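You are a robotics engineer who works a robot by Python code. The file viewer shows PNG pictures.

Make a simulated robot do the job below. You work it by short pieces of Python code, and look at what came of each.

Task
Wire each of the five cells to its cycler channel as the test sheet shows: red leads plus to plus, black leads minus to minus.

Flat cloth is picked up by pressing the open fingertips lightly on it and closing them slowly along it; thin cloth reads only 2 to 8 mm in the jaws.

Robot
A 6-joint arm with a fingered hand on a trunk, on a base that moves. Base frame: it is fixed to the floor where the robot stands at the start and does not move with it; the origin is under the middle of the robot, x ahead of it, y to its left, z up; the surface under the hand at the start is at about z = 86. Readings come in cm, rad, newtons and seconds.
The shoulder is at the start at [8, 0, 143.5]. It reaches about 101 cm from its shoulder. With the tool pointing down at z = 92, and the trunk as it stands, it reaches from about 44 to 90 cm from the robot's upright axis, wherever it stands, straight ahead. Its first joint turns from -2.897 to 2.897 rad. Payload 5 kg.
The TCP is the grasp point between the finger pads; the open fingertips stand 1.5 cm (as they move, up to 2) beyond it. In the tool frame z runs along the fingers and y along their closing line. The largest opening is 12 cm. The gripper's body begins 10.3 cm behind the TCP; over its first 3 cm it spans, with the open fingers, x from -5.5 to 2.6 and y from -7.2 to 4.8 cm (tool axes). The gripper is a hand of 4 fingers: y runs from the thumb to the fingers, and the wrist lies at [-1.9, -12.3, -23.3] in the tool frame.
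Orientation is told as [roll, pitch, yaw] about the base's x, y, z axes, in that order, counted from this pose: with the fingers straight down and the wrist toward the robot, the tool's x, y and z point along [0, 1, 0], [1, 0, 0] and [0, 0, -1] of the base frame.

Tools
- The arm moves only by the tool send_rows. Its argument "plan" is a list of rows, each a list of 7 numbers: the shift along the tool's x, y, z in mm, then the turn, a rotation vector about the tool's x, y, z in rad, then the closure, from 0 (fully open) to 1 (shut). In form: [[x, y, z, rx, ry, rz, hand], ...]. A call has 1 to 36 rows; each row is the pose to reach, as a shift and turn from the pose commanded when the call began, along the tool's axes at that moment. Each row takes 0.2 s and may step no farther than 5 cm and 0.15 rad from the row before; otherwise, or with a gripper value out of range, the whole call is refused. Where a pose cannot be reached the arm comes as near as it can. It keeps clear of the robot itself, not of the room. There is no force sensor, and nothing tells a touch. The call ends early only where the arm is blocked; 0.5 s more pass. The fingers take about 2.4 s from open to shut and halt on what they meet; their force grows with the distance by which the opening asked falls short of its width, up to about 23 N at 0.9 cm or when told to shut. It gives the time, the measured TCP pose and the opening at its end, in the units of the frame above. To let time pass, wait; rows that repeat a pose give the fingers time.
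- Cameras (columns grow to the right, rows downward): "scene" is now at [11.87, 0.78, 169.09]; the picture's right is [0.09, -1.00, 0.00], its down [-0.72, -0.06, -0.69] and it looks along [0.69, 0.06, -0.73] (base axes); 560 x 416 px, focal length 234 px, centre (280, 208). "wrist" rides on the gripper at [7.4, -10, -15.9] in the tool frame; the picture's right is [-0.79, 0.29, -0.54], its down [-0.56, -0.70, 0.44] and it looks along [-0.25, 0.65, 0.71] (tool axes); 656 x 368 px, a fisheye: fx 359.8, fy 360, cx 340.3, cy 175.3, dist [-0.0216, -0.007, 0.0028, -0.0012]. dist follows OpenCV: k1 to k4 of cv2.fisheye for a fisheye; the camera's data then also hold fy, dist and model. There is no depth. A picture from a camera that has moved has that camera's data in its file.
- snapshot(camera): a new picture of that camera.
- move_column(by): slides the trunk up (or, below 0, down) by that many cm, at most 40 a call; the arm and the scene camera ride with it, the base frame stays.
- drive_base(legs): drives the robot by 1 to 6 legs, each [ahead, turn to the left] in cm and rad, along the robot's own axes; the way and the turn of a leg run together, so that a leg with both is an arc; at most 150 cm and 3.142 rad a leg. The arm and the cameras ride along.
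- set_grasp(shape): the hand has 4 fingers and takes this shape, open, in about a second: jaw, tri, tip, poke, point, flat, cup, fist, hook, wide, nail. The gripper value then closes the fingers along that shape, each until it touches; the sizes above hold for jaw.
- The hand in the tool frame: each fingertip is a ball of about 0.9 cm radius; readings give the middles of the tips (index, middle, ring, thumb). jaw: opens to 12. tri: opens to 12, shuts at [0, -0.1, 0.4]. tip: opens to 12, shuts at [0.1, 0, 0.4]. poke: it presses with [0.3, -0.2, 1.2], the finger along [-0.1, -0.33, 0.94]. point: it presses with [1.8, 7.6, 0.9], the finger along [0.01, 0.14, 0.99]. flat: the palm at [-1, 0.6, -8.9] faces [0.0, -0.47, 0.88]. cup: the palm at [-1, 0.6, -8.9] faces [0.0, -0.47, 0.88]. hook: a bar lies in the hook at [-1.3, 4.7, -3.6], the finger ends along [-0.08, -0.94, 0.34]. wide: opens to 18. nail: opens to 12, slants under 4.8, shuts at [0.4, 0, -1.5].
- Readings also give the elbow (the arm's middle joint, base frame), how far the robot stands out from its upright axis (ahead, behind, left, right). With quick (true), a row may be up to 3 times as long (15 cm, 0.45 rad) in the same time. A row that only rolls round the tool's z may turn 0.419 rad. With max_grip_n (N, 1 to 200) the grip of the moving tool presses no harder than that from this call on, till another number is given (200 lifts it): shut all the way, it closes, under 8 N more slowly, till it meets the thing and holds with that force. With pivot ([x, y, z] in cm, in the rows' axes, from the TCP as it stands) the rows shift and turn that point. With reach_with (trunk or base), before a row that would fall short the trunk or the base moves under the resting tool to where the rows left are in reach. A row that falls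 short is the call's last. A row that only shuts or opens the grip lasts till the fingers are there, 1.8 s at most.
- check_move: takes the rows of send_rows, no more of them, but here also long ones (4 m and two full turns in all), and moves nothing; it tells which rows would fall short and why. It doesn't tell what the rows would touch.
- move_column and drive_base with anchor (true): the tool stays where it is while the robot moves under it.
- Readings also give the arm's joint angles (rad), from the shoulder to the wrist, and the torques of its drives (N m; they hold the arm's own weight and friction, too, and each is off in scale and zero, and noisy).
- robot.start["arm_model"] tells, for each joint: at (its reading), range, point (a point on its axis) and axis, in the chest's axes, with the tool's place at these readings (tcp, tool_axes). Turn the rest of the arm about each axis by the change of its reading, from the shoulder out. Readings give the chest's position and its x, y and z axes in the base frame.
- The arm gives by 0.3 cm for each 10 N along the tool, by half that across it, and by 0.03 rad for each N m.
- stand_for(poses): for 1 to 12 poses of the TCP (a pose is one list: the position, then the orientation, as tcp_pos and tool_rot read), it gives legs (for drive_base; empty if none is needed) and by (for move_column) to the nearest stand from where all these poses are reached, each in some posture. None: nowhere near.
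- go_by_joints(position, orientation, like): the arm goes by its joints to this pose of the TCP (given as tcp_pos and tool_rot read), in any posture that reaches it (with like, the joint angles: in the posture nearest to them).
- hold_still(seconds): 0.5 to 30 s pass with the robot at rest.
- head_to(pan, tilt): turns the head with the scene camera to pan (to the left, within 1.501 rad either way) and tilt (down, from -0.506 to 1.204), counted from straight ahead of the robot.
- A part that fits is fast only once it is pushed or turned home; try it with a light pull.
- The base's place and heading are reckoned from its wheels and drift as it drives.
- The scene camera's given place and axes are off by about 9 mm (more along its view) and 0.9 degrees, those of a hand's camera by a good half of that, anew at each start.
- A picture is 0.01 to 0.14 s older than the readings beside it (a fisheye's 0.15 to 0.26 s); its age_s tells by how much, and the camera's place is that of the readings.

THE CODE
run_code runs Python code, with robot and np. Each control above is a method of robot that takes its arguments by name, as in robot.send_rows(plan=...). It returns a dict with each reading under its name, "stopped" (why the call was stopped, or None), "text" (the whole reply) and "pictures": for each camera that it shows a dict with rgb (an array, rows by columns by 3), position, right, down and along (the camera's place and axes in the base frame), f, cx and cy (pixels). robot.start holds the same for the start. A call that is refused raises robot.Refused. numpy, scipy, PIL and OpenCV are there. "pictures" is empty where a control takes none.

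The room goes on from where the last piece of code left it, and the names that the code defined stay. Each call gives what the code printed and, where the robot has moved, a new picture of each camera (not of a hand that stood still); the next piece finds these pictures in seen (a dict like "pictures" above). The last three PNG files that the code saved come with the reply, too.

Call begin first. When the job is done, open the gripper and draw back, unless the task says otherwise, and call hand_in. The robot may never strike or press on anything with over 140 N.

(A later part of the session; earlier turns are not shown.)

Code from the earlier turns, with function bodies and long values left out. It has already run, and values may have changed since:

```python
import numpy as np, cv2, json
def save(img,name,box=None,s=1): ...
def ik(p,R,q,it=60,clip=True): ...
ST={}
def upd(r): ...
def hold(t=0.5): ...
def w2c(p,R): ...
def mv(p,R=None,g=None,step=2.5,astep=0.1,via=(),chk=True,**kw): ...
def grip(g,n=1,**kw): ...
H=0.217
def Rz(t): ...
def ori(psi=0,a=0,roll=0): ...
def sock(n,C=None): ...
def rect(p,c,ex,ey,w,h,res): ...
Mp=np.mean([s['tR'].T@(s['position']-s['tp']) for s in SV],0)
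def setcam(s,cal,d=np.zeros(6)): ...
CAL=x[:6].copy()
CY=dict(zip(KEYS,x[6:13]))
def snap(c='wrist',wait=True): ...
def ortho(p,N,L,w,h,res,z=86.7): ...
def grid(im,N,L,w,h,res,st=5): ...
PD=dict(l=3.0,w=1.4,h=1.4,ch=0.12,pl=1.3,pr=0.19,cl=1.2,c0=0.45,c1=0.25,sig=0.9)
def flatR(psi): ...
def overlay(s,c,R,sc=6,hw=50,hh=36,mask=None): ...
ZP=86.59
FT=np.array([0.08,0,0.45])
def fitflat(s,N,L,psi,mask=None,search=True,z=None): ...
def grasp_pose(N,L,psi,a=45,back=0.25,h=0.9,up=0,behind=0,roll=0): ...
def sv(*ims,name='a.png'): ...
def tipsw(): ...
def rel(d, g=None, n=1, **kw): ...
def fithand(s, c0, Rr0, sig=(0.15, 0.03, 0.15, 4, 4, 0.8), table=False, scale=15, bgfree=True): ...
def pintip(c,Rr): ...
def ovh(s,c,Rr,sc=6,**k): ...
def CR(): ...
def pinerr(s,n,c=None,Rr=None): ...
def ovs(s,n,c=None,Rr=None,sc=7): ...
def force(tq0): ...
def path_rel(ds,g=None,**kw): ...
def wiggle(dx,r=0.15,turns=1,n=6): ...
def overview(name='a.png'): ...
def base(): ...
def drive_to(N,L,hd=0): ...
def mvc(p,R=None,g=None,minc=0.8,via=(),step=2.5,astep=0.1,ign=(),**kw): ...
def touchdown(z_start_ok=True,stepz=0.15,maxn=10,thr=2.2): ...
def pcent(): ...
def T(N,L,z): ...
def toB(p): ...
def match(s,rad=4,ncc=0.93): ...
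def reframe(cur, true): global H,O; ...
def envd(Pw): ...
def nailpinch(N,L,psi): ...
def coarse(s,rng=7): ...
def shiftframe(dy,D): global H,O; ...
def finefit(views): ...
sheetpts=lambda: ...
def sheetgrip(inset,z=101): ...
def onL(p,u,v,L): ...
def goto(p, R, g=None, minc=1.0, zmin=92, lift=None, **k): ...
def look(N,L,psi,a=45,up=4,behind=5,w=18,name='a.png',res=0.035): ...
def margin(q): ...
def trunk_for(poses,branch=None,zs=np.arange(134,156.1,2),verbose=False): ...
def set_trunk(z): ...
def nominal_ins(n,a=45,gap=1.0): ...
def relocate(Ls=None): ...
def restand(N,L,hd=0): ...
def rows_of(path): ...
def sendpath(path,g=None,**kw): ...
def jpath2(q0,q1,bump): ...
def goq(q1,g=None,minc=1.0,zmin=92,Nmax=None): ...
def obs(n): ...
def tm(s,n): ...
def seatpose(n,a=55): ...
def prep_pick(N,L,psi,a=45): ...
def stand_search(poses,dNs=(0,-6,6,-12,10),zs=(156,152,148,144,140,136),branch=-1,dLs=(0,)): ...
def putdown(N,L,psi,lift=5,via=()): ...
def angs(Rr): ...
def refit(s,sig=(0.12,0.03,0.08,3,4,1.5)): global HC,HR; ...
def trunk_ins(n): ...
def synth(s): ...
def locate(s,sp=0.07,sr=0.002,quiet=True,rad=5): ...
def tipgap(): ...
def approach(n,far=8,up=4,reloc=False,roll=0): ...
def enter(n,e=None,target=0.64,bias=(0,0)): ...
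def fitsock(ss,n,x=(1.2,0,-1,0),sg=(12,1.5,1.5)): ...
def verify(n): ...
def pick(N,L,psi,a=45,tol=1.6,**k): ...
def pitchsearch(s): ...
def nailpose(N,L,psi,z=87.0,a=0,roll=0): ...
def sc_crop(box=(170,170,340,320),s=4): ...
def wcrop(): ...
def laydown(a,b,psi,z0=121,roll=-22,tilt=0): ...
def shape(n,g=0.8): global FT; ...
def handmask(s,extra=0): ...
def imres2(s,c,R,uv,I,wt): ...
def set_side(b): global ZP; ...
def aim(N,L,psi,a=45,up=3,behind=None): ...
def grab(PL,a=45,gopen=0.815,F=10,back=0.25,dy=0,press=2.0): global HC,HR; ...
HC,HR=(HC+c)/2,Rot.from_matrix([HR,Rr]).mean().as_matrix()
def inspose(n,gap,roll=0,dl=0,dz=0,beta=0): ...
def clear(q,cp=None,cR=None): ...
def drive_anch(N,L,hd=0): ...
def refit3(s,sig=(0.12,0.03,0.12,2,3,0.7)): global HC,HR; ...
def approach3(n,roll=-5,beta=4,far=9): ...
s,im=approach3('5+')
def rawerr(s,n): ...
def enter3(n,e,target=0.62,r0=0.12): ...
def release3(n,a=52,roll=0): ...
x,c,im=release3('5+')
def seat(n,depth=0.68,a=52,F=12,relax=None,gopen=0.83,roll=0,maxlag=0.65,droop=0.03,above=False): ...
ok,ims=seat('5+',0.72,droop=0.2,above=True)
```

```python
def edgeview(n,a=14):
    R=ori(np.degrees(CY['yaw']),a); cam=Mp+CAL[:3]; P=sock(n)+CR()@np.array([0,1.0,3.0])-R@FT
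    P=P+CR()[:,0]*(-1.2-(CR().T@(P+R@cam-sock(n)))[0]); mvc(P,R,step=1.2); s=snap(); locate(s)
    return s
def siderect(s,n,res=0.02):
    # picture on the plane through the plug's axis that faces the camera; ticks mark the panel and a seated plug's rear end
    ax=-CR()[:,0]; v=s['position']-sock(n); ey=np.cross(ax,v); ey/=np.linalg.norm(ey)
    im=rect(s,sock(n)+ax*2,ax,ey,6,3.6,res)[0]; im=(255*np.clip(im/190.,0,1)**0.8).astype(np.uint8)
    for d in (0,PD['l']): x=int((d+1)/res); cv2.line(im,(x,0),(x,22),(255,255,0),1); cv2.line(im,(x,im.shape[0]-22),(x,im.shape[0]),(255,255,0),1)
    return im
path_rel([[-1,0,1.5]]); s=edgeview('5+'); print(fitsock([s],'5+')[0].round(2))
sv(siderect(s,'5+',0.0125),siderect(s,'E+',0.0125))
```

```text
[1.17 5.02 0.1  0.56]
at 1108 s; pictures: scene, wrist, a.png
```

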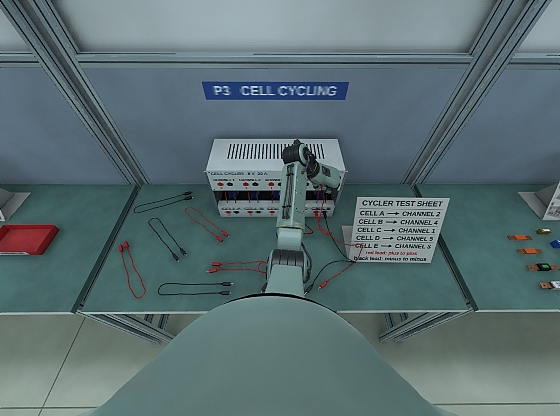

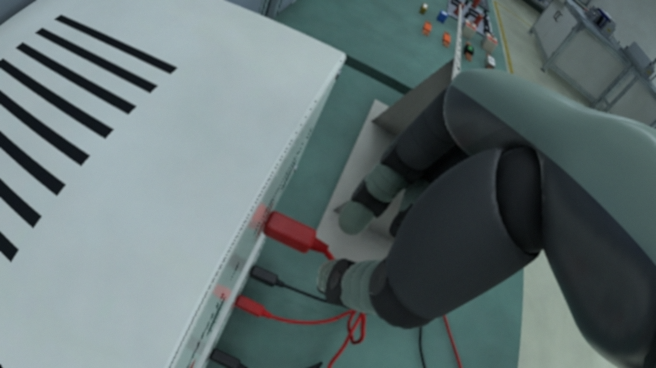

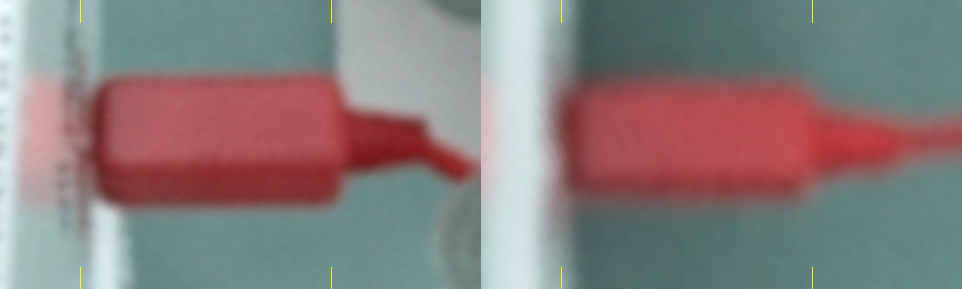

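```python
def pushhome(n,depth=1.15,a=52,roll=0,F=8,maxlag=0.75,gopen=0.84,dz=0.0):
    R=ori(np.degrees(CY['yaw']),a,roll); tgt=np.array([depth-PD['pl']-PD['l']-0.95,0,dz]); P=sock(n)+CR()@tgt-R@FT
    mvc(P+CR()@np.array([-0.5,0,2.2]),R,g=gopen,step=1.0); mv(P,R,step=0.6)
    for i in range(2):
        s=snap(); locate(s); e=CR().T@(P-s['p'])
        if np.hypot(e[1],e[2])<0.12: break
        path_rel([e*0.7])
    t0=CR().T@(s['p']+s['R']@FT-sock(n)); tq=np.array(ST['r']['joint torques']); grip(1.0,3,max_grip_n=F); s=snap(); locate(s); ims=[ovs(s,n,sc=3)]
    print('behind at',t0.round(2),s['tips'][[0,3]].tolist()); cmd=t0[0]; prev=[]; log=[]
    for i in range(9):
        dx=0.25
        if prev and cmd-prev[-1]>maxlag: break
        wiggle(dx,r=0.12); cmd+=dx; s=snap(); locate(s); t=CR().T@(s['p']+s['R']@FT-sock(n)); prev.append(t[0])
        log.append(f"{t[0]:.2f}/{cmd-t[0]:.2f}/{force(tq)[0]:.0f}N/{tipgap():.1f}")
        if t[0]>-2.3 or abs(s['tips'][0,0]-s['tips'][3,0])>1.0: break
    print(' '.join(log),t.round(2),s['tips'][[0,3],:2].tolist()); ims.append(ovs(s,n,sc=3))
    path_rel([[-(cmd-t[0])-0.1,0,0]]); grip(gopen,2); path_rel([[-0.2,0,0.8],[-0.8,0,2.2]])
    return ims
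ims=pushhome('5+'); s=edgeview('5+'); print(fitsock([s],'5+')[0].round(2)); sv(*ims,siderect(s,'5+',0.0125))
```

```text
behind at [-4.33 -0.07  0.06] [[0.17, 0.75, 0.59], [0.04, -1.24, 0.4]]
-4.29/0.22/6N/2.0 -4.20/0.37/11N/2.0 -4.09/0.51/11N/2.0 -4.00/0.67/14N/1.9 -3.91/0.84/19N/1.9 [-3.91 -0.19  0.13] [[0.23, 0.76], [-0.37, -1.1]]
(few patches)[ 1.21  3.41 -0.42  0.13]
at 1131 s; pictures: scene, wrist, a.png
```

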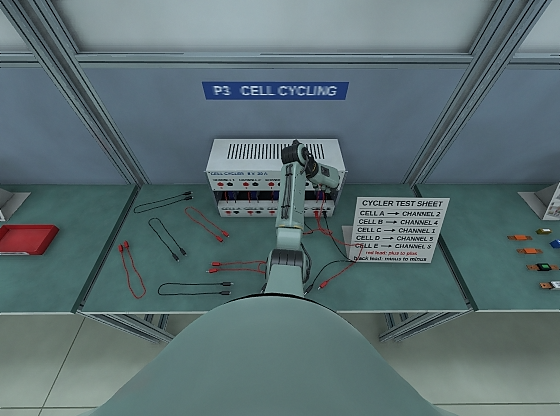

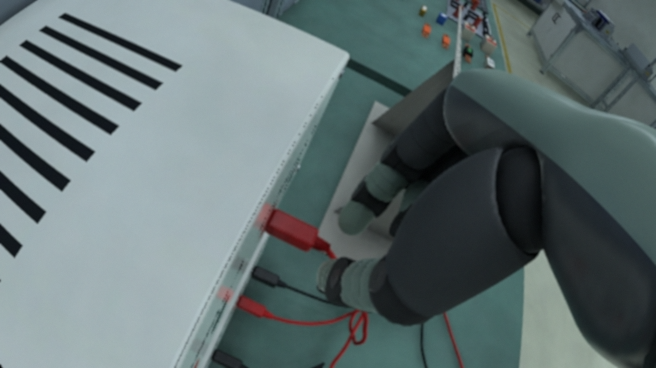

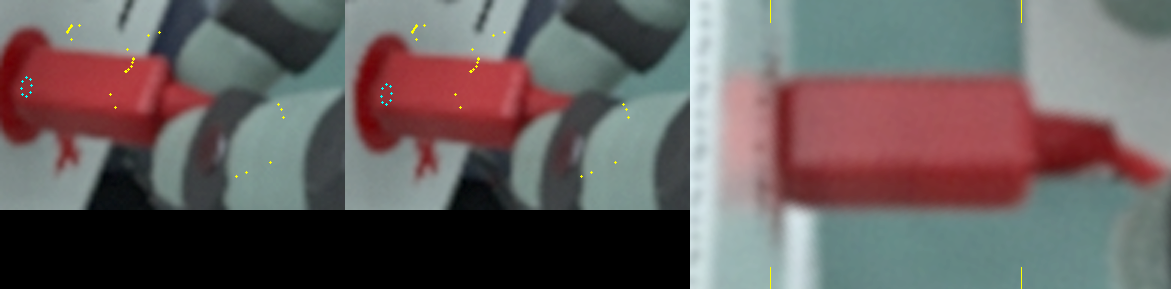

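```python
path_rel([[-3,0,1],[-6,0,2]]); goto(T(76,-15,112),ori(50,20,-5)); shape('tri')
print(stand_search([grasp_pose(61,-7.5,140,0,up=8,behind=3.5),grasp_pose(61,-7.5,140,0)],dNs=(0,-5,-10)))
S=overview('b.png')
```

```text
[(0.27, -10, 0, 156), (0.27, -10, 0, 152), (0.27, -10, 0, 148), (np.float64(0.21), -5, 0, 144), (np.float64(0.21), -10, 0, 144)]
at 1138 s; pictures: scene, wrist, b.png
```

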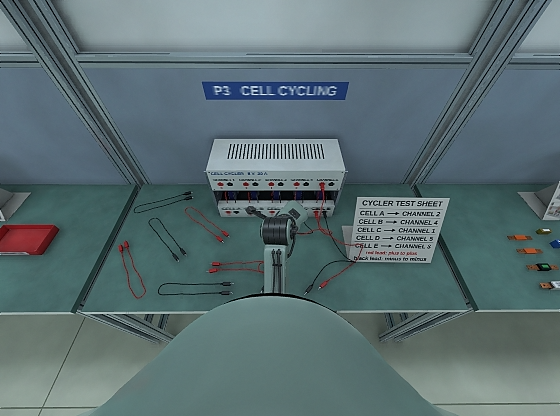

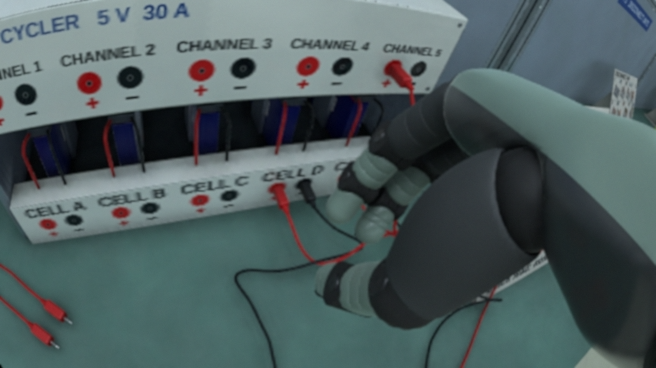

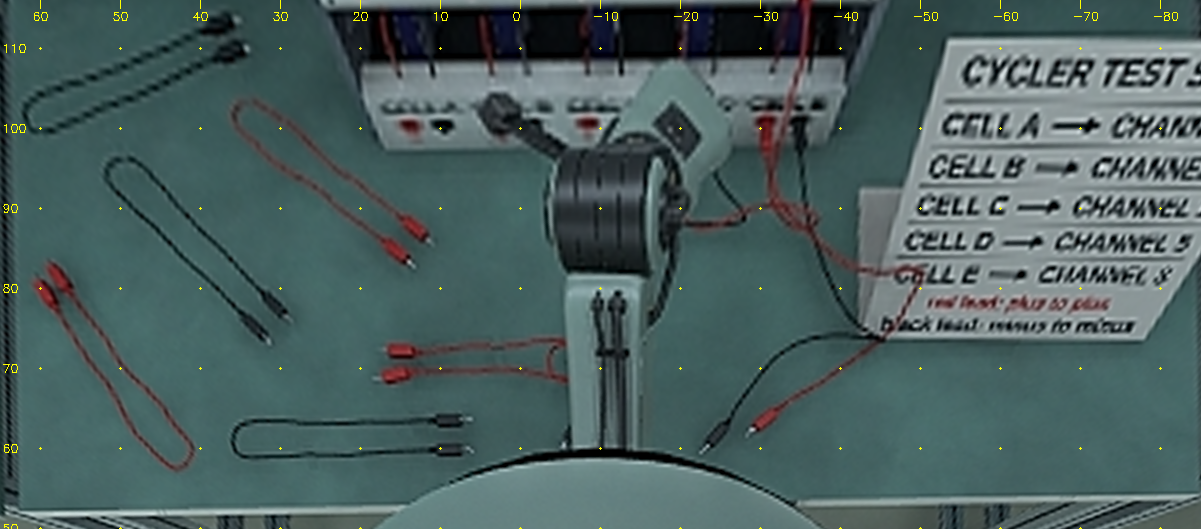

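```python
def nudge_base(dN):
    upd(robot.drive_base(legs=[[float(dN),0]],anchor=True)); s=snap(); finefit([s])
nudge_base(-6)
set_trunk(prep_pick(61,-7.5,140,0))
def pick(N,L,psi,a=45,tol=1.8,**k):
    global HC,HR
    PL,s=aim(N,L,psi,a); im=overlay(s,T(PL[0],PL[1],ZP),flatR(PL[2]),4,hh=45)
    if np.abs(PL-[N,L,psi]).dot([1,1,0.07])>tol:
        print('fit far from guess'); sv(im,grid(ortho(s,N,L,14,14,0.035,86.8),N,L,14,14,0.035,2)); return False
    sv(im,*grab(PL,a,**k)); return tipgap()>2.3
_grab=grab
def grab(PL,a=45,**k):
    global HC,HR
    if ST['r']['shape']!='tri': return _grab(PL,a,**k)
    gopen=k.get('gopen',0.815); back=k.get('back',0.15); F=k.get('F',12); off=flatR(PL[2])[:,1]*k.get('dy',0)
    def gp(**k): p,R=grasp_pose(*PL,a,back=back,**k); return p+off,R
    grip(gopen); mv(*gp(up=2.2),step=1.5); mv(*gp(up=0.8),step=0.6); hold(0.5)
    e=gp(up=1.0)[0]-ST['p']; e[2]=0
    if np.linalg.norm(e)>0.15: rel(e*0.7)
    tq=np.array(ST['r']['joint torques'])
    for i in range(7):
        rel([0,0,-0.13]); Fz=-force(tq)[2]; tz=tipsw()[[0,3],2]
        if Fz>2 and tz.mean()<87.45: break
        if Fz>7: print('early contact'); break
    print('down',i,round(Fz,1),tipsw()[[0,1,3],2].round(2))
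    grip(1.0,3,max_grip_n=F); s1=snap()
    c0=s1['R'].T@(T(PL[0],PL[1],ZP)-s1['p']); c0[1]=s1['tips'][[0,1,3,3],1].mean()+0.08; Rr0=s1['R'].T@flatR(PL[2])
    c1,Rr1,d,e1=fithand(s1,c0,Rr0,sig=(0.3,0.05,0.05,2,0.5,2),scale=35)
    rel([0,0,2.5],n=4); s2=snap(); c2,Rr2,d2,e2=fithand(s2,c1,Rr1,sig=(0.15,0.03,0.08,2,1.5,0.8),scale=35)
    HC,HR=c2,Rr2
    print('tips',s2['tips'][[0,1,3]].tolist()); print('angs',angs(Rr1),angs(Rr2),'res',round(e1,1),round(e2,1),'c',c1.round(2),c2.round(2),'tip',pintip(c2,Rr2).round(2))
    return [ovh(s1,c1,Rr1,4,hh=45),ovh(s2,c2,Rr2,4,hh=45)]
print(pick(61,-7.6,140,0))
```

```text
[49] [-0.153 -0.152  0.01  -0.   ] 0.28
[45] [0.001 0.    0.008 0.   ] 0.17
[45] [ 0.    -0.001  0.007  0.   ] 0.15
base [ 1.114e+01 -1.330e+01  1.000e-02]
pick margin 0.26 156.0
res flat/side 5.42 6.0
fit [ 60.95  -7.82 147.13] flat
down 3 3.8 [87.08 87.1  87.26]
tips [[1.15, 1.18, 0.47], [-1.16, 1.22, 0.56], [0.03, -1.66, 0.42]]
angs [-0.8  0.1] [-1.  -0.2] res 6.5 6.4 c [ 0.39 -0.22  0.96] [ 0.38 -0.23  0.96] tip [ 3.24 -0.18  0.95]
True
at 1154 s; pictures: scene, wrist, a.png
```

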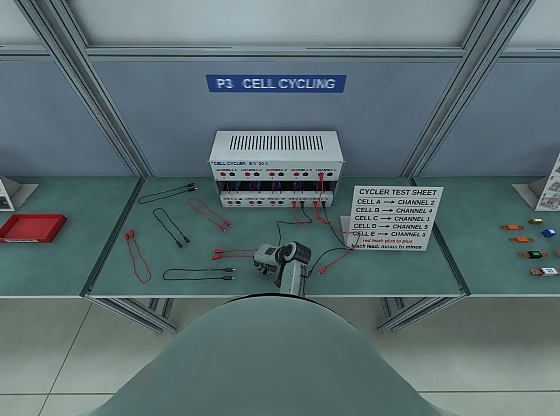

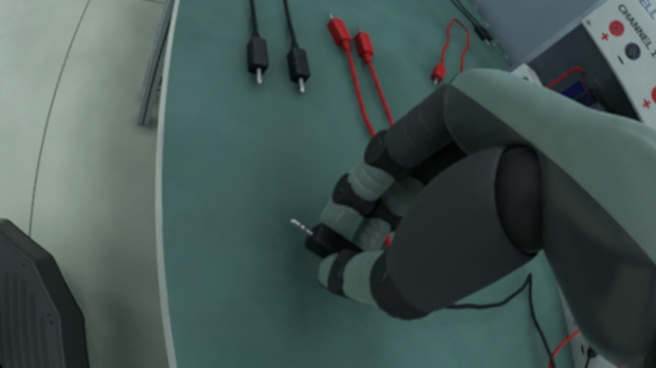

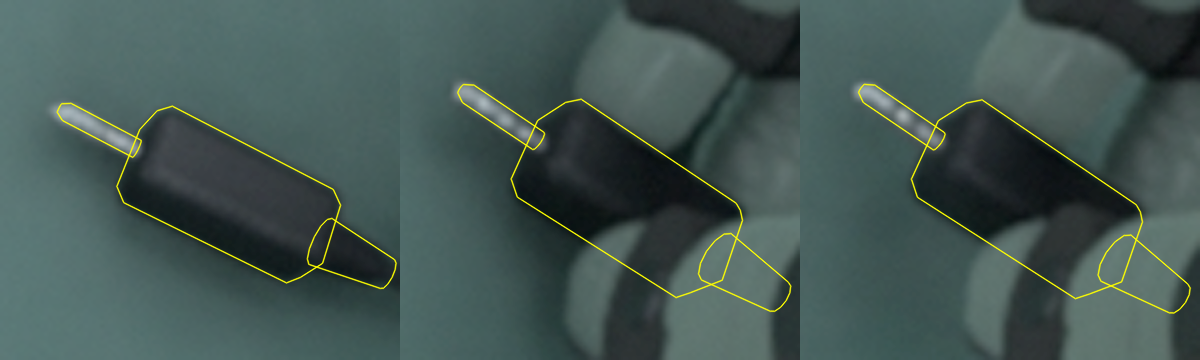

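```python
rel([0,0,7],n=4); goto(T(70,-16,101),ori(100,8,-5),step=1.5); goto(T(78,-28,108),ori(35,12,-8),step=1.5)
s,im=approach3('5-',roll=2); sv(im)
```

```text
margin 0.22 150.0
refit [-1.3 -4.2] c [ 0.45 -0.25  0.99] tip [ 3.3  -0.19  0.78] res 7.6 [ 1.21  1.16 -1.65]
loc 11 [ 0.03  0.   -0.05] [ 1.  -1.2 -0.8] rms 0.14
err [-7.92 -0.27 -0.12] [0.  4.1]
at 1167 s; pictures: scene, wrist, a.png
```

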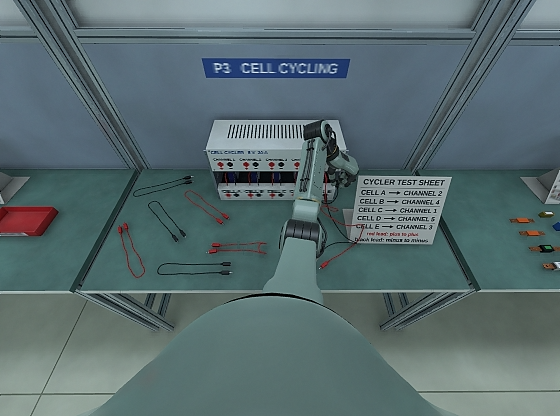

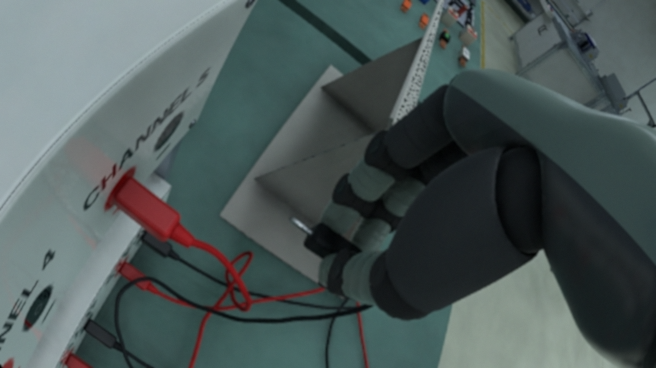

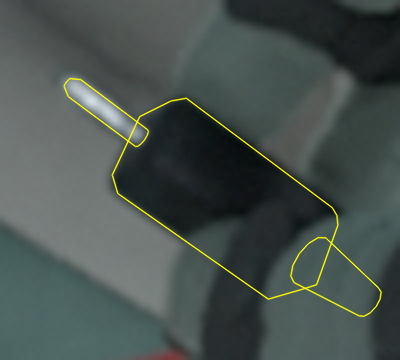

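```python
def enter3(n,roll,target=0.62,r0=0.12):
    beta=float(np.clip(4.5-angs(HR)[1],2,7))
    mv(*inspose(n,7.6,roll,beta=beta)); s=snap(); refit3(s); locate(s); e=pinerr(s,n)[0]; im0=ovh(s,HC,HR,4,hh=45)
    path_rel([[0.6,-e[1],-e[2]],[-6.3-e[0],-e[1],-e[2]]]); s=snap(); k=locate(s); e=pinerr(s,n)[0]; bias=e-rawerr(s,n); print('beta',beta,'mid',k,e.round(2),'bias',bias.round(2))
    c=clear(ik(*w2c(ST['p']+CR()[:,0]*(0.7-e[0]),ST['R']),ST['q'])[0]); print('end clearance',c['cycler'],c['sheet'])
    dx=-0.45-e[0]; path_rel([[dx*t,-e[1]*0.6,-e[2]*0.6] for t in np.linspace(0,1,8)[1:]])
    s=snap(); e=rawerr(s,n)+bias*0.7; print('pre',e.round(2))
    if np.hypot(e[1],e[2])>0.12: path_rel([[0,-e[1]*0.5,-e[2]*0.5]])
    cmd=-0.45; off=cmd-e[0]; tq=np.array(ST['r']['joint torques']); ok=False
    for i in range(6):
        dx=0.3 if cmd<0.3 else 0.25
        if cmd<-0.2: dx=0.05-cmd; path_rel([[dx/2,0,0],[dx,0,0]])
        else: wiggle(dx,r=r0)
        cmd+=dx; s=snap(); e=rawerr(s,n)+bias*0.7; e[0]+=off*0.5; F=force(tq); print('cmd %.2f'%cmd,e.round(2),F.round(0),s['tips'][[0,1,3],:2].tolist())
        if e[0]>=target: ok=True; break
        if cmd-e[0]>0.42 or tipgap()<2.3 or cmd>0.8: ok=e[0]>0.5; break
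    ST['lag']=cmd-e[0]; ST['depth']=e[0]
    return ok,[im0]
ok,ims=enter3('5-',2); print(ok); sv(*ims)
```

```text
refit [-1.1 -4.1] c [ 0.43 -0.27  0.98] tip [ 3.28 -0.22  0.77] res 8.0 [ 1.11  1.08 -1.65]
beta 7.0 mid 11 [-6.46 -0.01 -0.09] bias [-0.04 -0.05 -0.01]
end clearance (0.7, 2) (5.5, 6)
pre [-0.31 -0.02  0.03]
cmd 0.05 [-0.    0.08  0.18] [-0. -0.  0.] [[1.01, 1.11], [-1.09, 1.24], [0.06, -1.61]]
cmd 0.35 [0.19 0.01 0.11] [ 2.  1. -0.] [[1.01, 1.11], [-1.09, 1.24], [0.06, -1.61]]
cmd 0.60 [ 0.39 -0.03  0.09] [ 5.  1. -1.] [[1.16, 1.11], [-1.09, 1.24], [-0.11, -1.63]]
cmd 0.85 [0.64 0.01 0.1 ] [ 5.  1. -1.] [[1.16, 1.11], [-1.09, 1.24], [-0.03, -1.76]]
True
at 1179 s; pictures: scene, wrist, a.png
```

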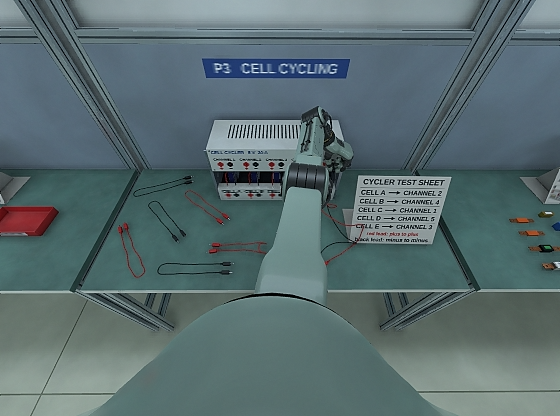

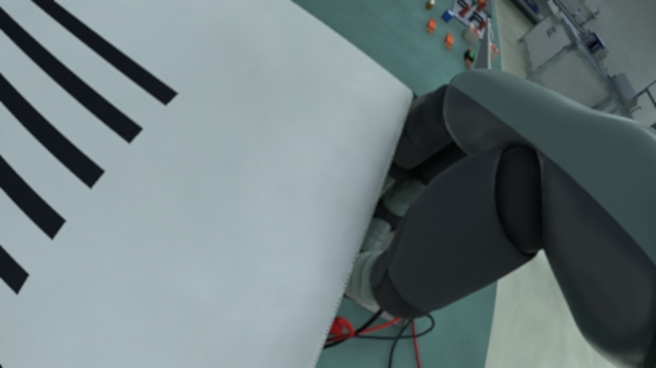

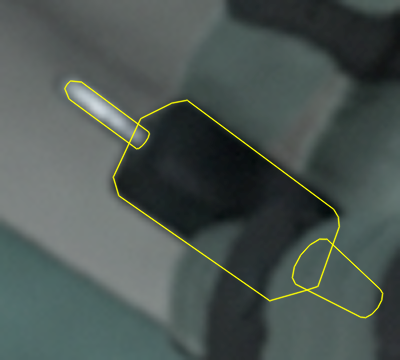

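```python
def rocktest(r=0.5):
    lag=max(ST['lag'],0); path_rel([[-lag,0,0]]); ST['lag']=0; hold(0.5); tq=np.array(ST['r']['joint torques']); out=[]
    for d in (r,-2*r):
        path_rel([[0,d/2,0],[0,d,0]]); hold(0.5); t=np.array(ST['r']['fingertips']); out.append((t[[0,1,3,3],1].mean(),t[0,1]-t[1,1],force(tq)[1],ST['r']['joint torques'][6]))
    path_rel([[0,r,0]]); o=np.array(out); print('rock',o.round(2).tolist(),'diff',(o[0]-o[1]).round(2)); return o[0]-o[1]
d=rocktest()
```

```text
rock [[-0.25, 0.11, 2.65, 0.14], [-0.34, -0.1, -5.46, 0.18]] diff [ 0.09  0.21  8.11 -0.04]
at 1184 s; pictures: scene, wrist
```

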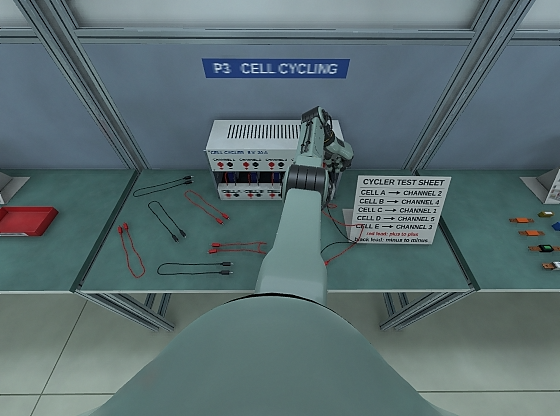

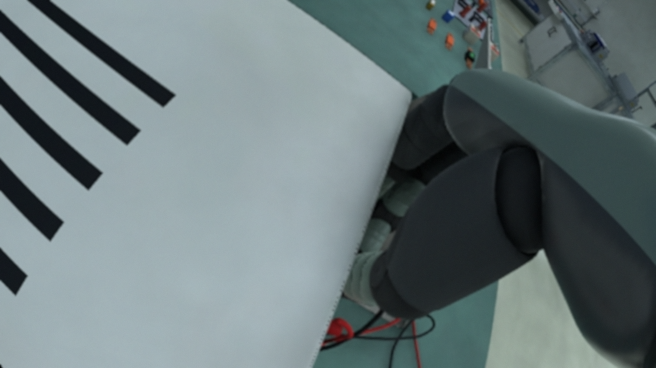

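```python
wiggle(0.3,r=0.1); ST['lag']=0.25
x,c,im=release3('5-',roll=10); sv(im)
```

```text
in socket [ 0.73  7.1  -7.01  2.88]
at 1195 s; pictures: scene, wrist, a.png
```

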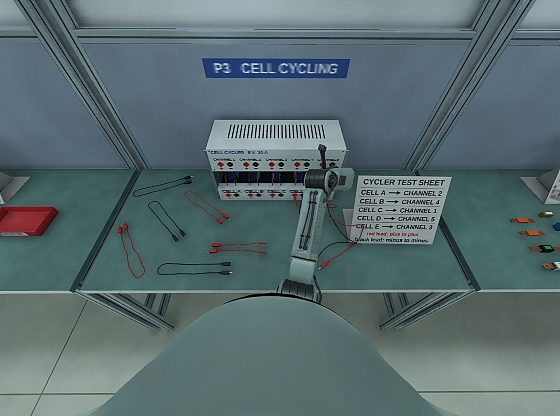

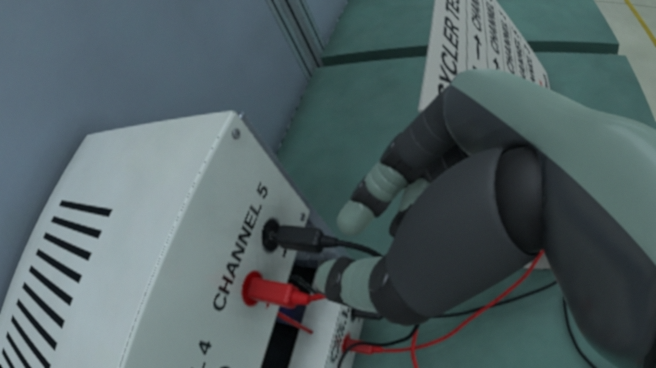

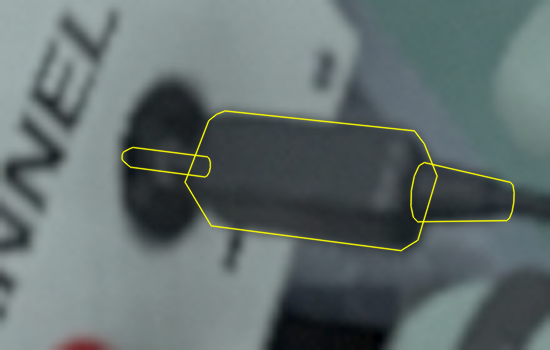

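```python
def pushhome(n,depth=1.15,a=52,roll=0,F=9,maxlag=0.72,gopen=0.84,dz=0.0,dl=0.0,r=0.2):
    R=ori(np.degrees(CY['yaw']),a,roll); tgt=np.array([depth-PD['pl']-PD['l']-0.9,dl,dz]); P=sock(n)+CR()@tgt-R@FT
    mvc(P+CR()@np.array([-0.5,0,2.4]),R,g=gopen,step=1.0); mv(P,R,step=0.6)
    for i in range(2):
        s=snap(); locate(s); e=CR().T@(P-s['p'])
        if np.hypot(e[1],e[2])<0.12: break
        path_rel([e*0.7])
    t0=CR().T@(s['p']+s['R']@FT-sock(n)); tq=np.array(ST['r']['joint torques']); grip(1.0,3,max_grip_n=F)
    path_rel([[0,-t0[1]*0.8,0.03-t0[2]]]); s=snap(); locate(s); ims=[ovs(s,n,sc=3)]
    print('behind at',t0.round(2),s['tips'][[0,3]].tolist()); cmd=t0[0]; prev=[]; log=[]; stall=0
    for i in range(12):
        dx=0.28
        if prev and cmd-prev[-1]>maxlag:
            dx=0; stall+=1
            if stall>(0 if prev[-1]>-3.98 else 2): break
        wiggle(dx,r=r); cmd+=dx; s=snap(); locate(s); t=CR().T@(s['p']+s['R']@FT-sock(n)); prev.append(t[0])
        log.append(f"{t[0]:.2f}/{cmd-t[0]:.2f}/{force(tq)[0]:.0f}N/{tipgap():.1f}")
        if np.hypot(t[1],t[2]-0.03)>0.2: path_rel([[0,-t[1]*0.5,(0.03-t[2])*0.5]])
        if t[0]>-3.2 or abs(s['tips'][0,0]-s['tips'][3,0])>1.0: break
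    print(' '.join(log),t.round(2),s['tips'][[0,3],:2].tolist()); ims.append(ovs(s,n,sc=3))
    path_rel([[-(cmd-t[0])-0.05,0,0]]); grip(gopen,2); path_rel([[-0.2,0,0.8],[-0.8,0,2.4]])
    return ims
def edgeview(n,a=14,d=2.2):
    R=ori(np.degrees(CY['yaw']),a); cam=Mp+CAL[:3]; P=sock(n)+CR()@np.array([0,1.0,3.0])-R@FT
    P=P+CR()[:,0]*(-d-(CR().T@(P+R@cam-sock(n)))[0]); mvc(P,R,step=1.2); s=snap(); locate(s)
    return s
ims=pushhome('5-',0.72,roll=12,dz=-0.5,dl=-0.15); s=edgeview('5-'); print(fitsock([s],'5-')[0].round(2),fitsock([s],'5+')[0].round(2)); sv(*ims,siderect(s,'5-',0.016),siderect(s,'5+',0.016))
```

```text
(few patches)behind at [-4.63 -0.11 -0.56] [[0.15, 0.86, 0.5], [-0.01, -0.93, 0.36]]
(few patches)-4.62/0.27/4N/1.8 -4.55/0.48/9N/1.6 -4.51/0.71/10N/1.6 -4.39/0.88/12N/1.6 -4.34/0.83/11N/1.8 -4.17/0.66/8N/1.8 -3.82/0.59/15N/1.8 -3.95/0.99/12N/1.8 [-3.95 -0.09 -0.02] [[0.17, 1.03], [-0.21, -0.79]]
(few patches)[ 1.27 12.19  3.63 -2.58] [ 1.3   4.26 -1.58  0.94]
at 1224 s; pictures: scene, wrist, a.png
```

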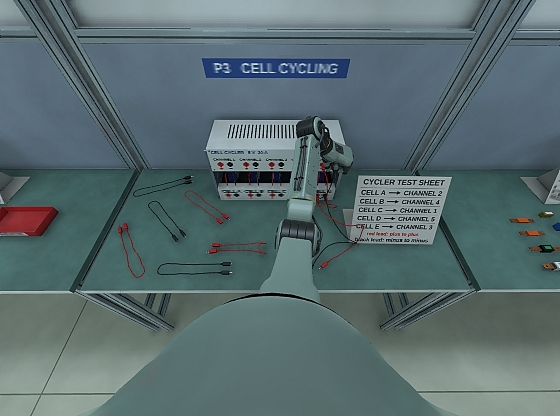

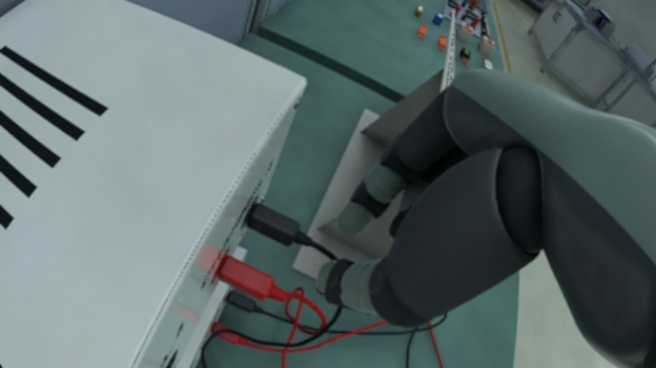

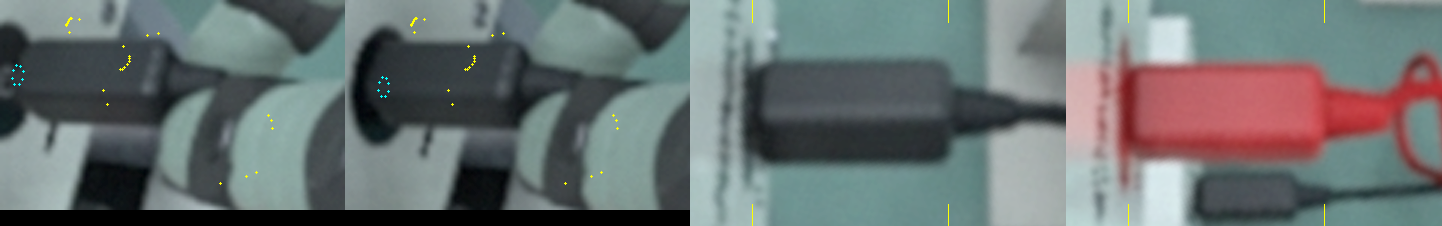

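```python
path_rel([[-3,0,1],[-6,0,2]]); goto(T(76,-12,110),ori(50,25,-5)); shape('tip')
set_trunk(prep_pick(70.7,14.3,90))
print(pick(70.7,14.3,90,45))
```

```text
pick margin 0.33 150.0
res flat/side 5.52 9.0
fit [70.68 14.14 87.68] flat
early contact
down 1 9.9 [88.59 91.88 88.62]
tips [[0.3, 0.88, 0.33], [-0.01, -0.99, 0.2]]
angs [ 0.2 44.6] [ 3.3 42.8] res 12.5 13.9 c [-0.78 -0.17  1.45] [-0.79 -0.18  1.45] tip [ 1.3  -0.34  3.39]
False
at 1242 s; pictures: scene, wrist, a.png
```

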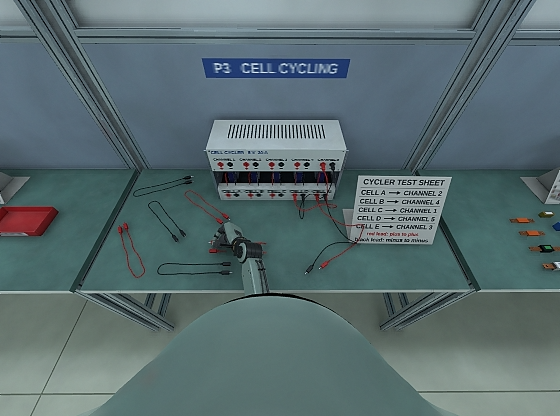

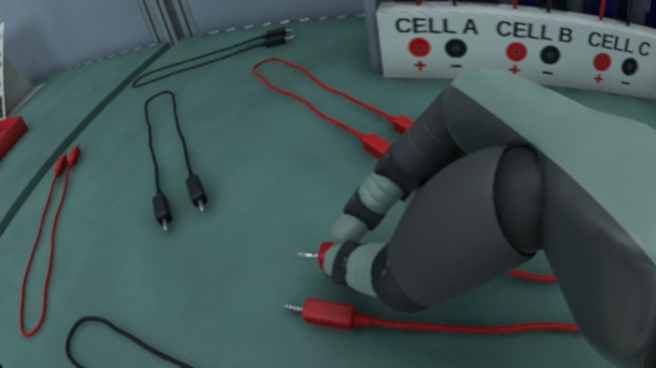

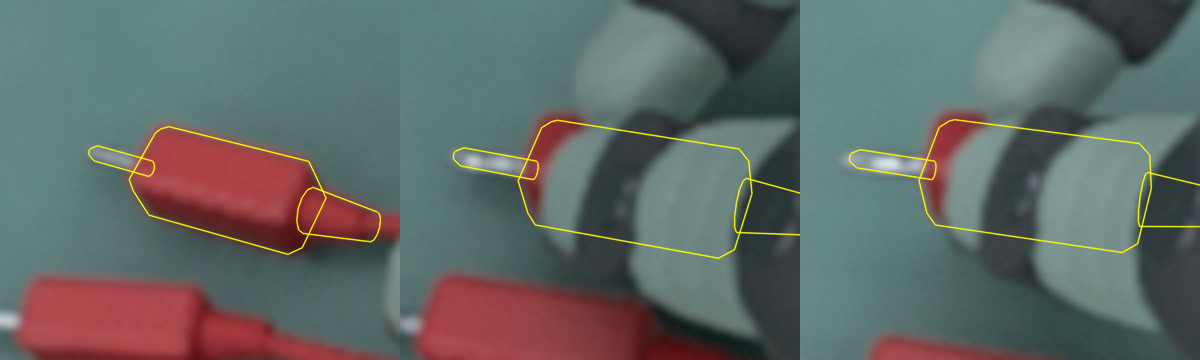

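```python
rel(Rz(H)@np.array([4,-1,0]),n=8); rel([0,0,-2.45],n=5); hold(0.5); grip(0.8,2); rel([0,0,3],n=3)
def grab_tip(PL,a=45,gopen=0.815,F=10,back=0.25,dy=0,press=2.0):
    global HC,HR
    off=flatR(PL[2])[:,1]*dy; zc=87.65 if a>20 else 87.45
    def gp(**k): p,R=grasp_pose(*PL,a,back=back,**k); return p+off,R
    grip(gopen); mv(*gp(up=2.4),step=1.5); hold(0.5); tq=np.array(ST['r']['joint torques'])
    e=gp(up=2.4)[0]-ST['p']
    rel(np.r_[e[:2]*0.7,e[2]]-[0,0,0.8],n=2); 
    if -force(tq)[2]>5: rel([0,0,1.5]); raise RuntimeError('contact high up')
    rel([0,0,-(1.6-(zc-86.65))],n=2)
    for i in range(8):
        Fz=-force(tq)[2]; tz=tipsw()[[0,3],2]
        if Fz>press+1 and tz.mean()<zc: break
        if Fz>7: rel([0,0,2],n=2); raise RuntimeError(f'early contact {tz}')
        rel([0,0,-0.13])
    print('down',i,round(Fz,1),tipsw()[[0,3],2].round(2))
    grip(1.0,3,max_grip_n=F); s1=snap()
    c0=s1['R'].T@(T(PL[0],PL[1],ZP)-s1['p']); c0[1]=s1['tips'][[0,3],1].mean()+0.07; Rr0=s1['R'].T@flatR(PL[2])
    c1,Rr1,d,e1=fithand(s1,c0,Rr0,sig=(0.3,0.08,0.06,2,0.5,3))
    rel([0,0,2.5],n=4); s2=snap(); c2,Rr2,d2,e2=fithand(s2,c1,Rr1,sig=(0.15,0.03,0.1,2,2,1.5))
    HC,HR=c2,Rr2
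    print('tips',s2['tips'][[0,3]].tolist()); print('angs',angs(Rr1),angs(Rr2),'res',round(e1,1),round(e2,1),'c',c1.round(2),c2.round(2),'tip',pintip(c2,Rr2).round(2))
    return [ovh(s1,c1,Rr1,4,hh=45),ovh(s2,c2,Rr2,4,hh=45)]
_grab=grab_tip
print(pick(74.7,13.2,88,45))
```

```text
res flat/side 5.76 8.86
fit [75.32 13.12 85.25] flat
down 4 3.2 [87.27 87.24]
tips [[0.19, 1.24, 0.49], [-0.05, -1.68, 0.3]]
angs [ 1.5 45.1] [ 1.8 45. ] res 6.2 5.9 c [-0.14 -0.13  1.11] [-0.17 -0.12  1.12] tip [ 1.85 -0.21  3.14]
True
at 1259 s; pictures: scene, wrist, a.png
```

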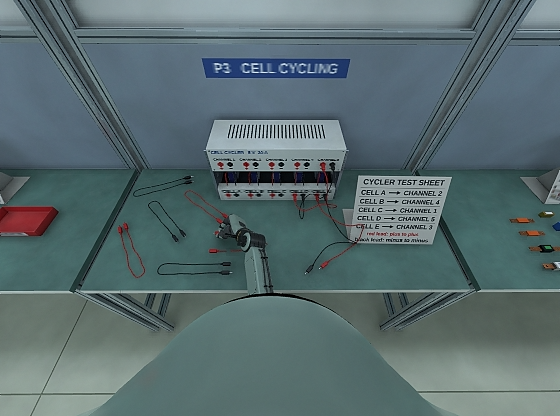

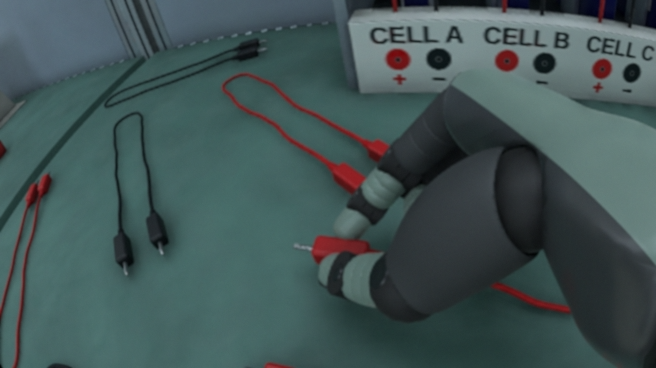

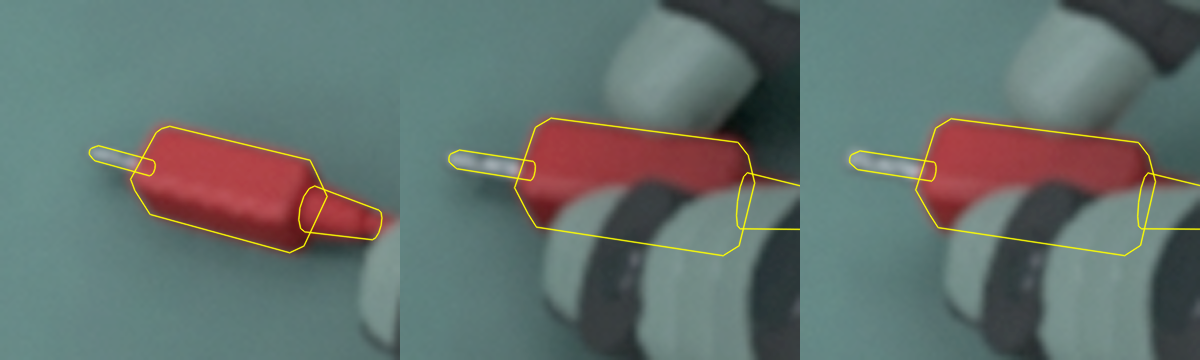

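```python
rel([0,0,3],n=2); goto(T(80,-3,94),ori(40,45),step=1.5); trunk_ins('C+')
s,im=approach('C+',up=2.5)
ok,ims=enter('C+',pinerr(s,'C+')[0]); print(ok); s=snap(); locate(s); sv(im,ims[0],ovs(s,'C+',sc=4))
```

```text
ins margin 0.33 144.0
refit [ 3.4 44.5] c [-0.15 -0.12  1.19] tip [ 1.89 -0.29  3.19] res 5.0 gap 0.99
refit [ 4.3 43.4] c [-0.16 -0.11  1.2 ] tip [ 1.92 -0.32  3.16] res 4.7 gap 0.99
loc 10 [-0.27 -0.07  0.04] [-0.7  1.3  0.2] rms 0.06
err [-1.15 -0.05  0.07] [ 0.2 -0.2] [[0.19, 1.27, 0.47], [0.11, -1.64, 0.29]]
pre [-0.43  0.04  0.04]
cmd 0.05 [ 0.07  0.03 -0.02] [ 2. -1. -1.] 2.86
cmd 0.35 [ 0.28 -0.12  0.08] [ 3. -1. -0.] 2.74
cmd 0.60 [ 0.43 -0.14  0.04] [ 5. -2. -1.] 2.74
cmd 0.85 [ 0.71 -0.03  0.06] [ 5. -1. -1.] 2.81
True
at 1282 s; pictures: scene, wrist, a.png
```

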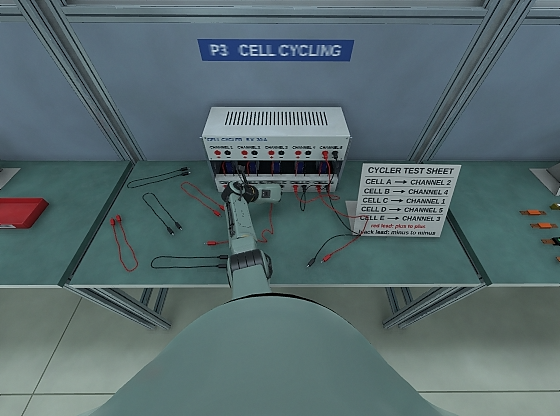

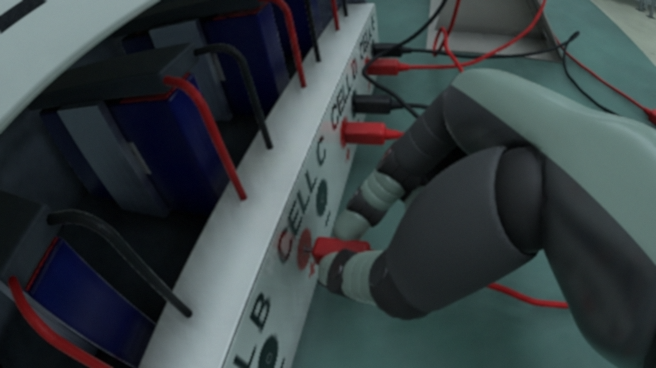

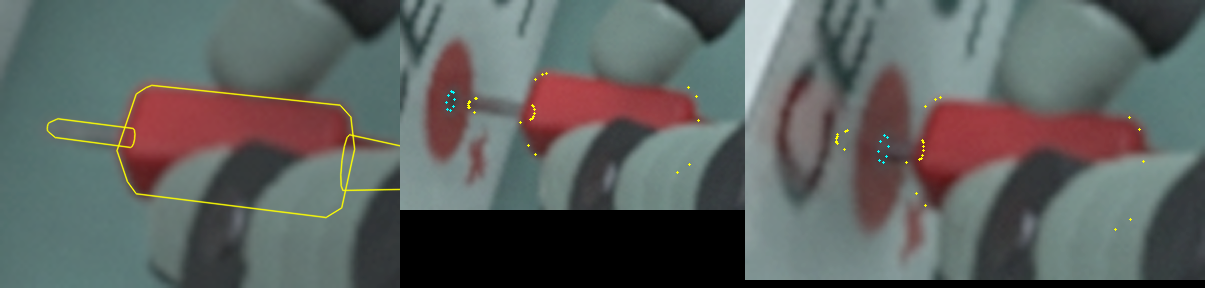

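```python
def finish(n,roll=0):
    if ST['lag']>0.05: path_rel([[-ST['lag'],0,0]])
    ST['lag']=0; grip(0.83,2); path_rel([[-0.2,0,0.8],[-1.5,0,1.8],[-3,0.3,2.0],[-4,1.3,2.0]]); s=snap(); locate(s)
    x,(c,Rp)=fitsock([s],n,(0.7,0,-3,0),sg=(20,3,2)); print('in socket',x.round(2)); im=overlay(s,c,Rp,3,55,35)
    if not 0.35<x[0]<1.4: return [im]
    ims=pushhome(n,x[0],roll=roll,dz=max(-0.5,4.5*np.radians(x[2])*0.8),dl=-4.5*np.radians(x[3])*0.5)
    path_rel([[-1.5,1.3,-0.2]]); s=snap(); locate(s); x,(c,Rp)=fitsock([s],n); print('seated',n,x.round(2))
    return [im,ims[1],overlay(s,c,Rp,3,55,35)]
sv(*finish('C+'))
V=[snap()]; goto(T(78,-8,103),ori(35,55)); V.append(snap()); finefit(V)
```

```text
in socket [ 0.71  1.57 -5.45  2.38]
behind at [-4.65 -0.15 -0.43] [[0.29, 0.7, 0.58], [0.07, -0.9, 0.38]]
-4.68/0.31/7N/1.5 -4.62/0.52/13N/1.5 -4.54/0.73/12N/1.4 -4.51/0.70/9N/1.5 -4.46/0.93/12N/1.6 -4.44/0.90/13N/1.6 [-4.44 -0.11 -0.11] [[0.28, 0.72], [-0.14, -0.86]]
seated C+ [ 0.86  7.83 -0.95  1.23]
[9, 46] [0.185 0.267 0.045 0.   ] 0.25
[5, 45] [ 0.002 -0.003  0.049 -0.   ] 0.18
[5, 45] [ 0.001 -0.     0.048 -0.   ] 0.18
base [ 1.092e+01 -1.367e+01  1.000e-02]
at 1313 s; pictures: scene, wrist, a.png
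```

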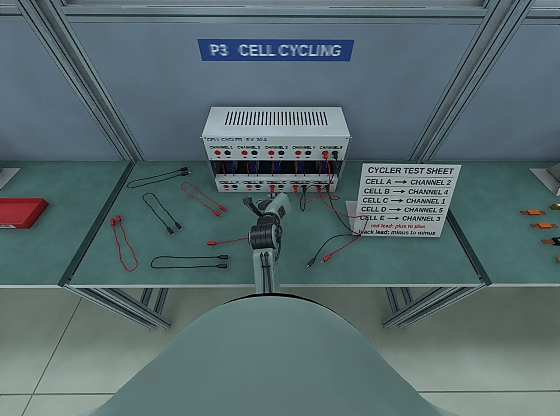

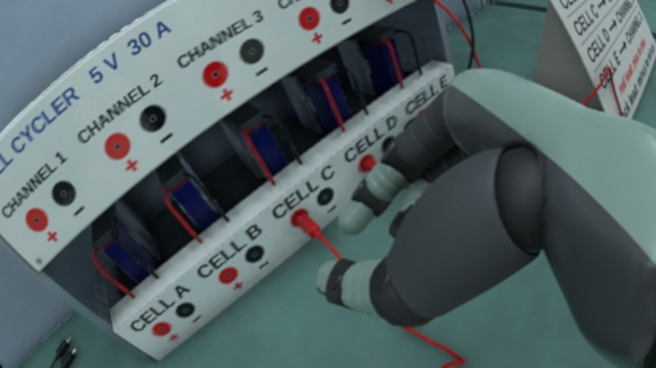

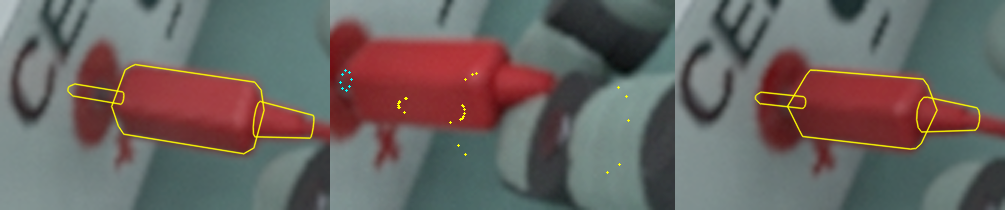

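```python
def depthview(n):
    R=ori(np.degrees(CY['yaw']),52); mvc(sock(n)+CR()@np.array([-6.3,1.3,2.1])-R@FT,R,step=1.2); s=snap(); locate(s)
    x,(c,Rp)=fitsock([s],n); print('depth',n,x.round(2)); return x,overlay(s,c,Rp,3,55,35)
goto(sock('C+')+CR()@np.array([-7,0,5]),ori(1,52))
ok,ims=seat('C+',0.86,droop=0.05,above=True); print(ok); path_rel([[-0.3,0,0.8],[-1.5,0,2]]); x,im=depthview('C+'); sv(*ims,im)
```

```text
regrip at [-2.38  0.1  -0.02] [-1.  0.  1.]
-2.28/0.20/4N -2.21/0.43/7N -1.83/0.25/7N -1.73/0.35/6N -1.63/0.45/9N [-1.63 -0.03 -0.11] [[0.22, 1.26], [0.02, -1.43]]
True
depth C+ [ 1.26  1.73 -0.74  1.32]
at 1338 s; pictures: scene, wrist, a.png
```

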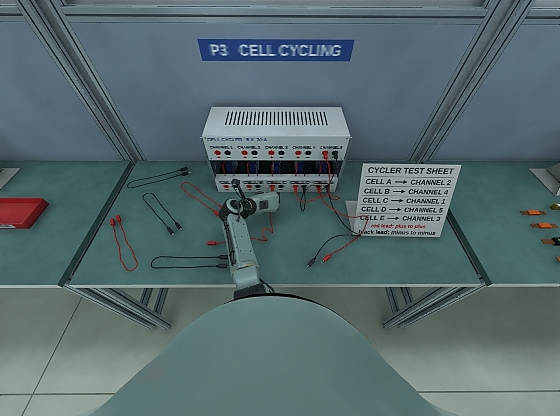

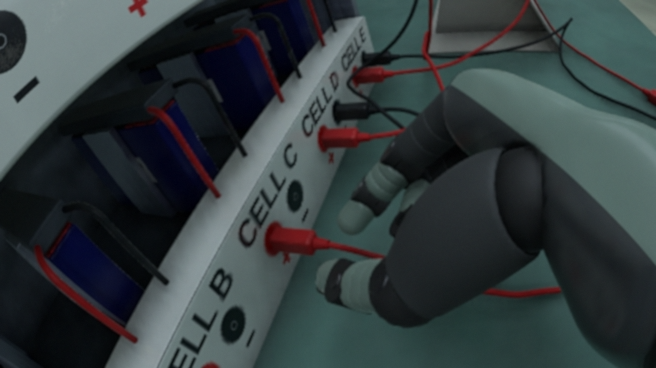

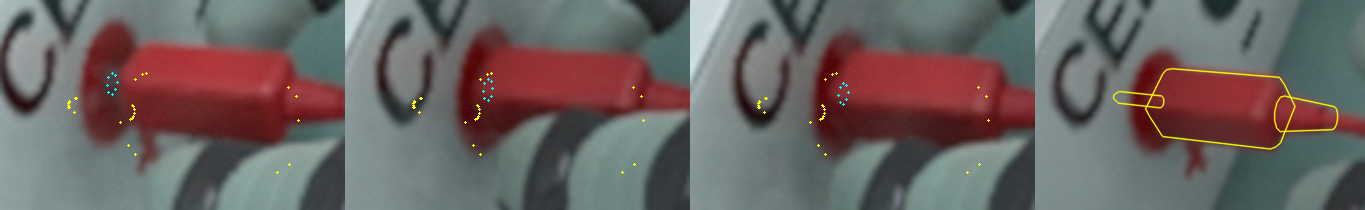

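```python
def rev_aim(N,L,psi,hpsi,a=0):
    p,R=grasp_pose(N,L,hpsi,a,up=3.5,behind=4.5)
    goto(p+[0,0,5],R); mvc(p,R); s=snap(); out=[]
    set_side(False); x,e=fitflat(s,N,L,psi); out.append((e,False,x)); set_side(True); x,e=fitflat(s,*x,search=False); out.append((e+0.1,True,x))
    e,b,x=min(out,key=lambda o:o[0]); set_side(b); print('fit',x.round(2),b,round(e,1)); return x,s
def rev_grab(PL,hpsi,a=0,gopen=0.815,dy=0):
    global HC,HR
    off=flatR(hpsi)[:,1]*dy
    def gp(**k): p,R=grasp_pose(PL[0],PL[1],hpsi,a,back=0,**k); return p+off,R
    grip(gopen); mv(*gp(up=2.4),step=1.5); hold(0.5); tq=np.array(ST['r']['joint torques']); e=gp(up=2.4)[0]-ST['p']
    rel(np.r_[e[:2]*0.7,e[2]]-[0,0,0.9],n=2)
    if -force(tq)[2]>5: rel([0,0,1.5]); raise RuntimeError('contact high up')
    rel([0,0,-0.7],n=2)
    for i in range(8):
        Fz=-force(tq)[2]; tz=tipsw()[[0,3],2]
        if Fz>3 and tz.mean()<87.5: break
        if Fz>7: rel([0,0,2],n=2); raise RuntimeError(f'early contact {tz}')
        rel([0,0,-0.13])
    grip(1.0,3,max_grip_n=10); hold(0.5)
    HC=ST['R'].T@(T(PL[0],PL[1],ZP)-ST['p']); HR=ST['R'].T@flatR(PL[2]); rel([0,0,2.5],n=4); print('held',round(tipgap(),2)); return tipgap()>2.3
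def putdown2(N,L,psi,lift=4,via=()):
    R=flatR(psi)@HR.T; P=T(N,L,ZP)-R@HC
    mvc(P+[0,0,lift],R,via=via,step=1.5,ign=('table',)); mv(P+[0,0,0.12],R,step=0.6); hold(0.7); grip(0.8,2); rel([0,0,4],n=4); hold(0.5)
path_rel([[-3,0,3],[-6,0,6]]); set_trunk(152)
PL,s=rev_aim(58.2,8.4,-90,90); im=overlay(s,T(PL[0],PL[1],ZP),flatR(PL[2]),4,hh=45)
if np.abs(PL-[58.2,8.4,-90]).dot([1,1,0.07])<1.8 and rev_grab(PL,PL[2]+180):
    putdown2(74,-18,15,via=[(T(59,-6,92),ori(110,0)),(T(64,-16,92),ori(160,0))])
sv(im); goto(T(70,-22,106),ori(85,20)); s=snap(); save(grid(ortho(s,73,-2,60,42,0.06,86.4),73,-2,60,42,0.06,5),'b.png')
```

```text
fit [ 58.04   7.73 -88.1 ] False 4.0
held 2.87
at 1372 s; pictures: scene, wrist, a.png, b.png
```

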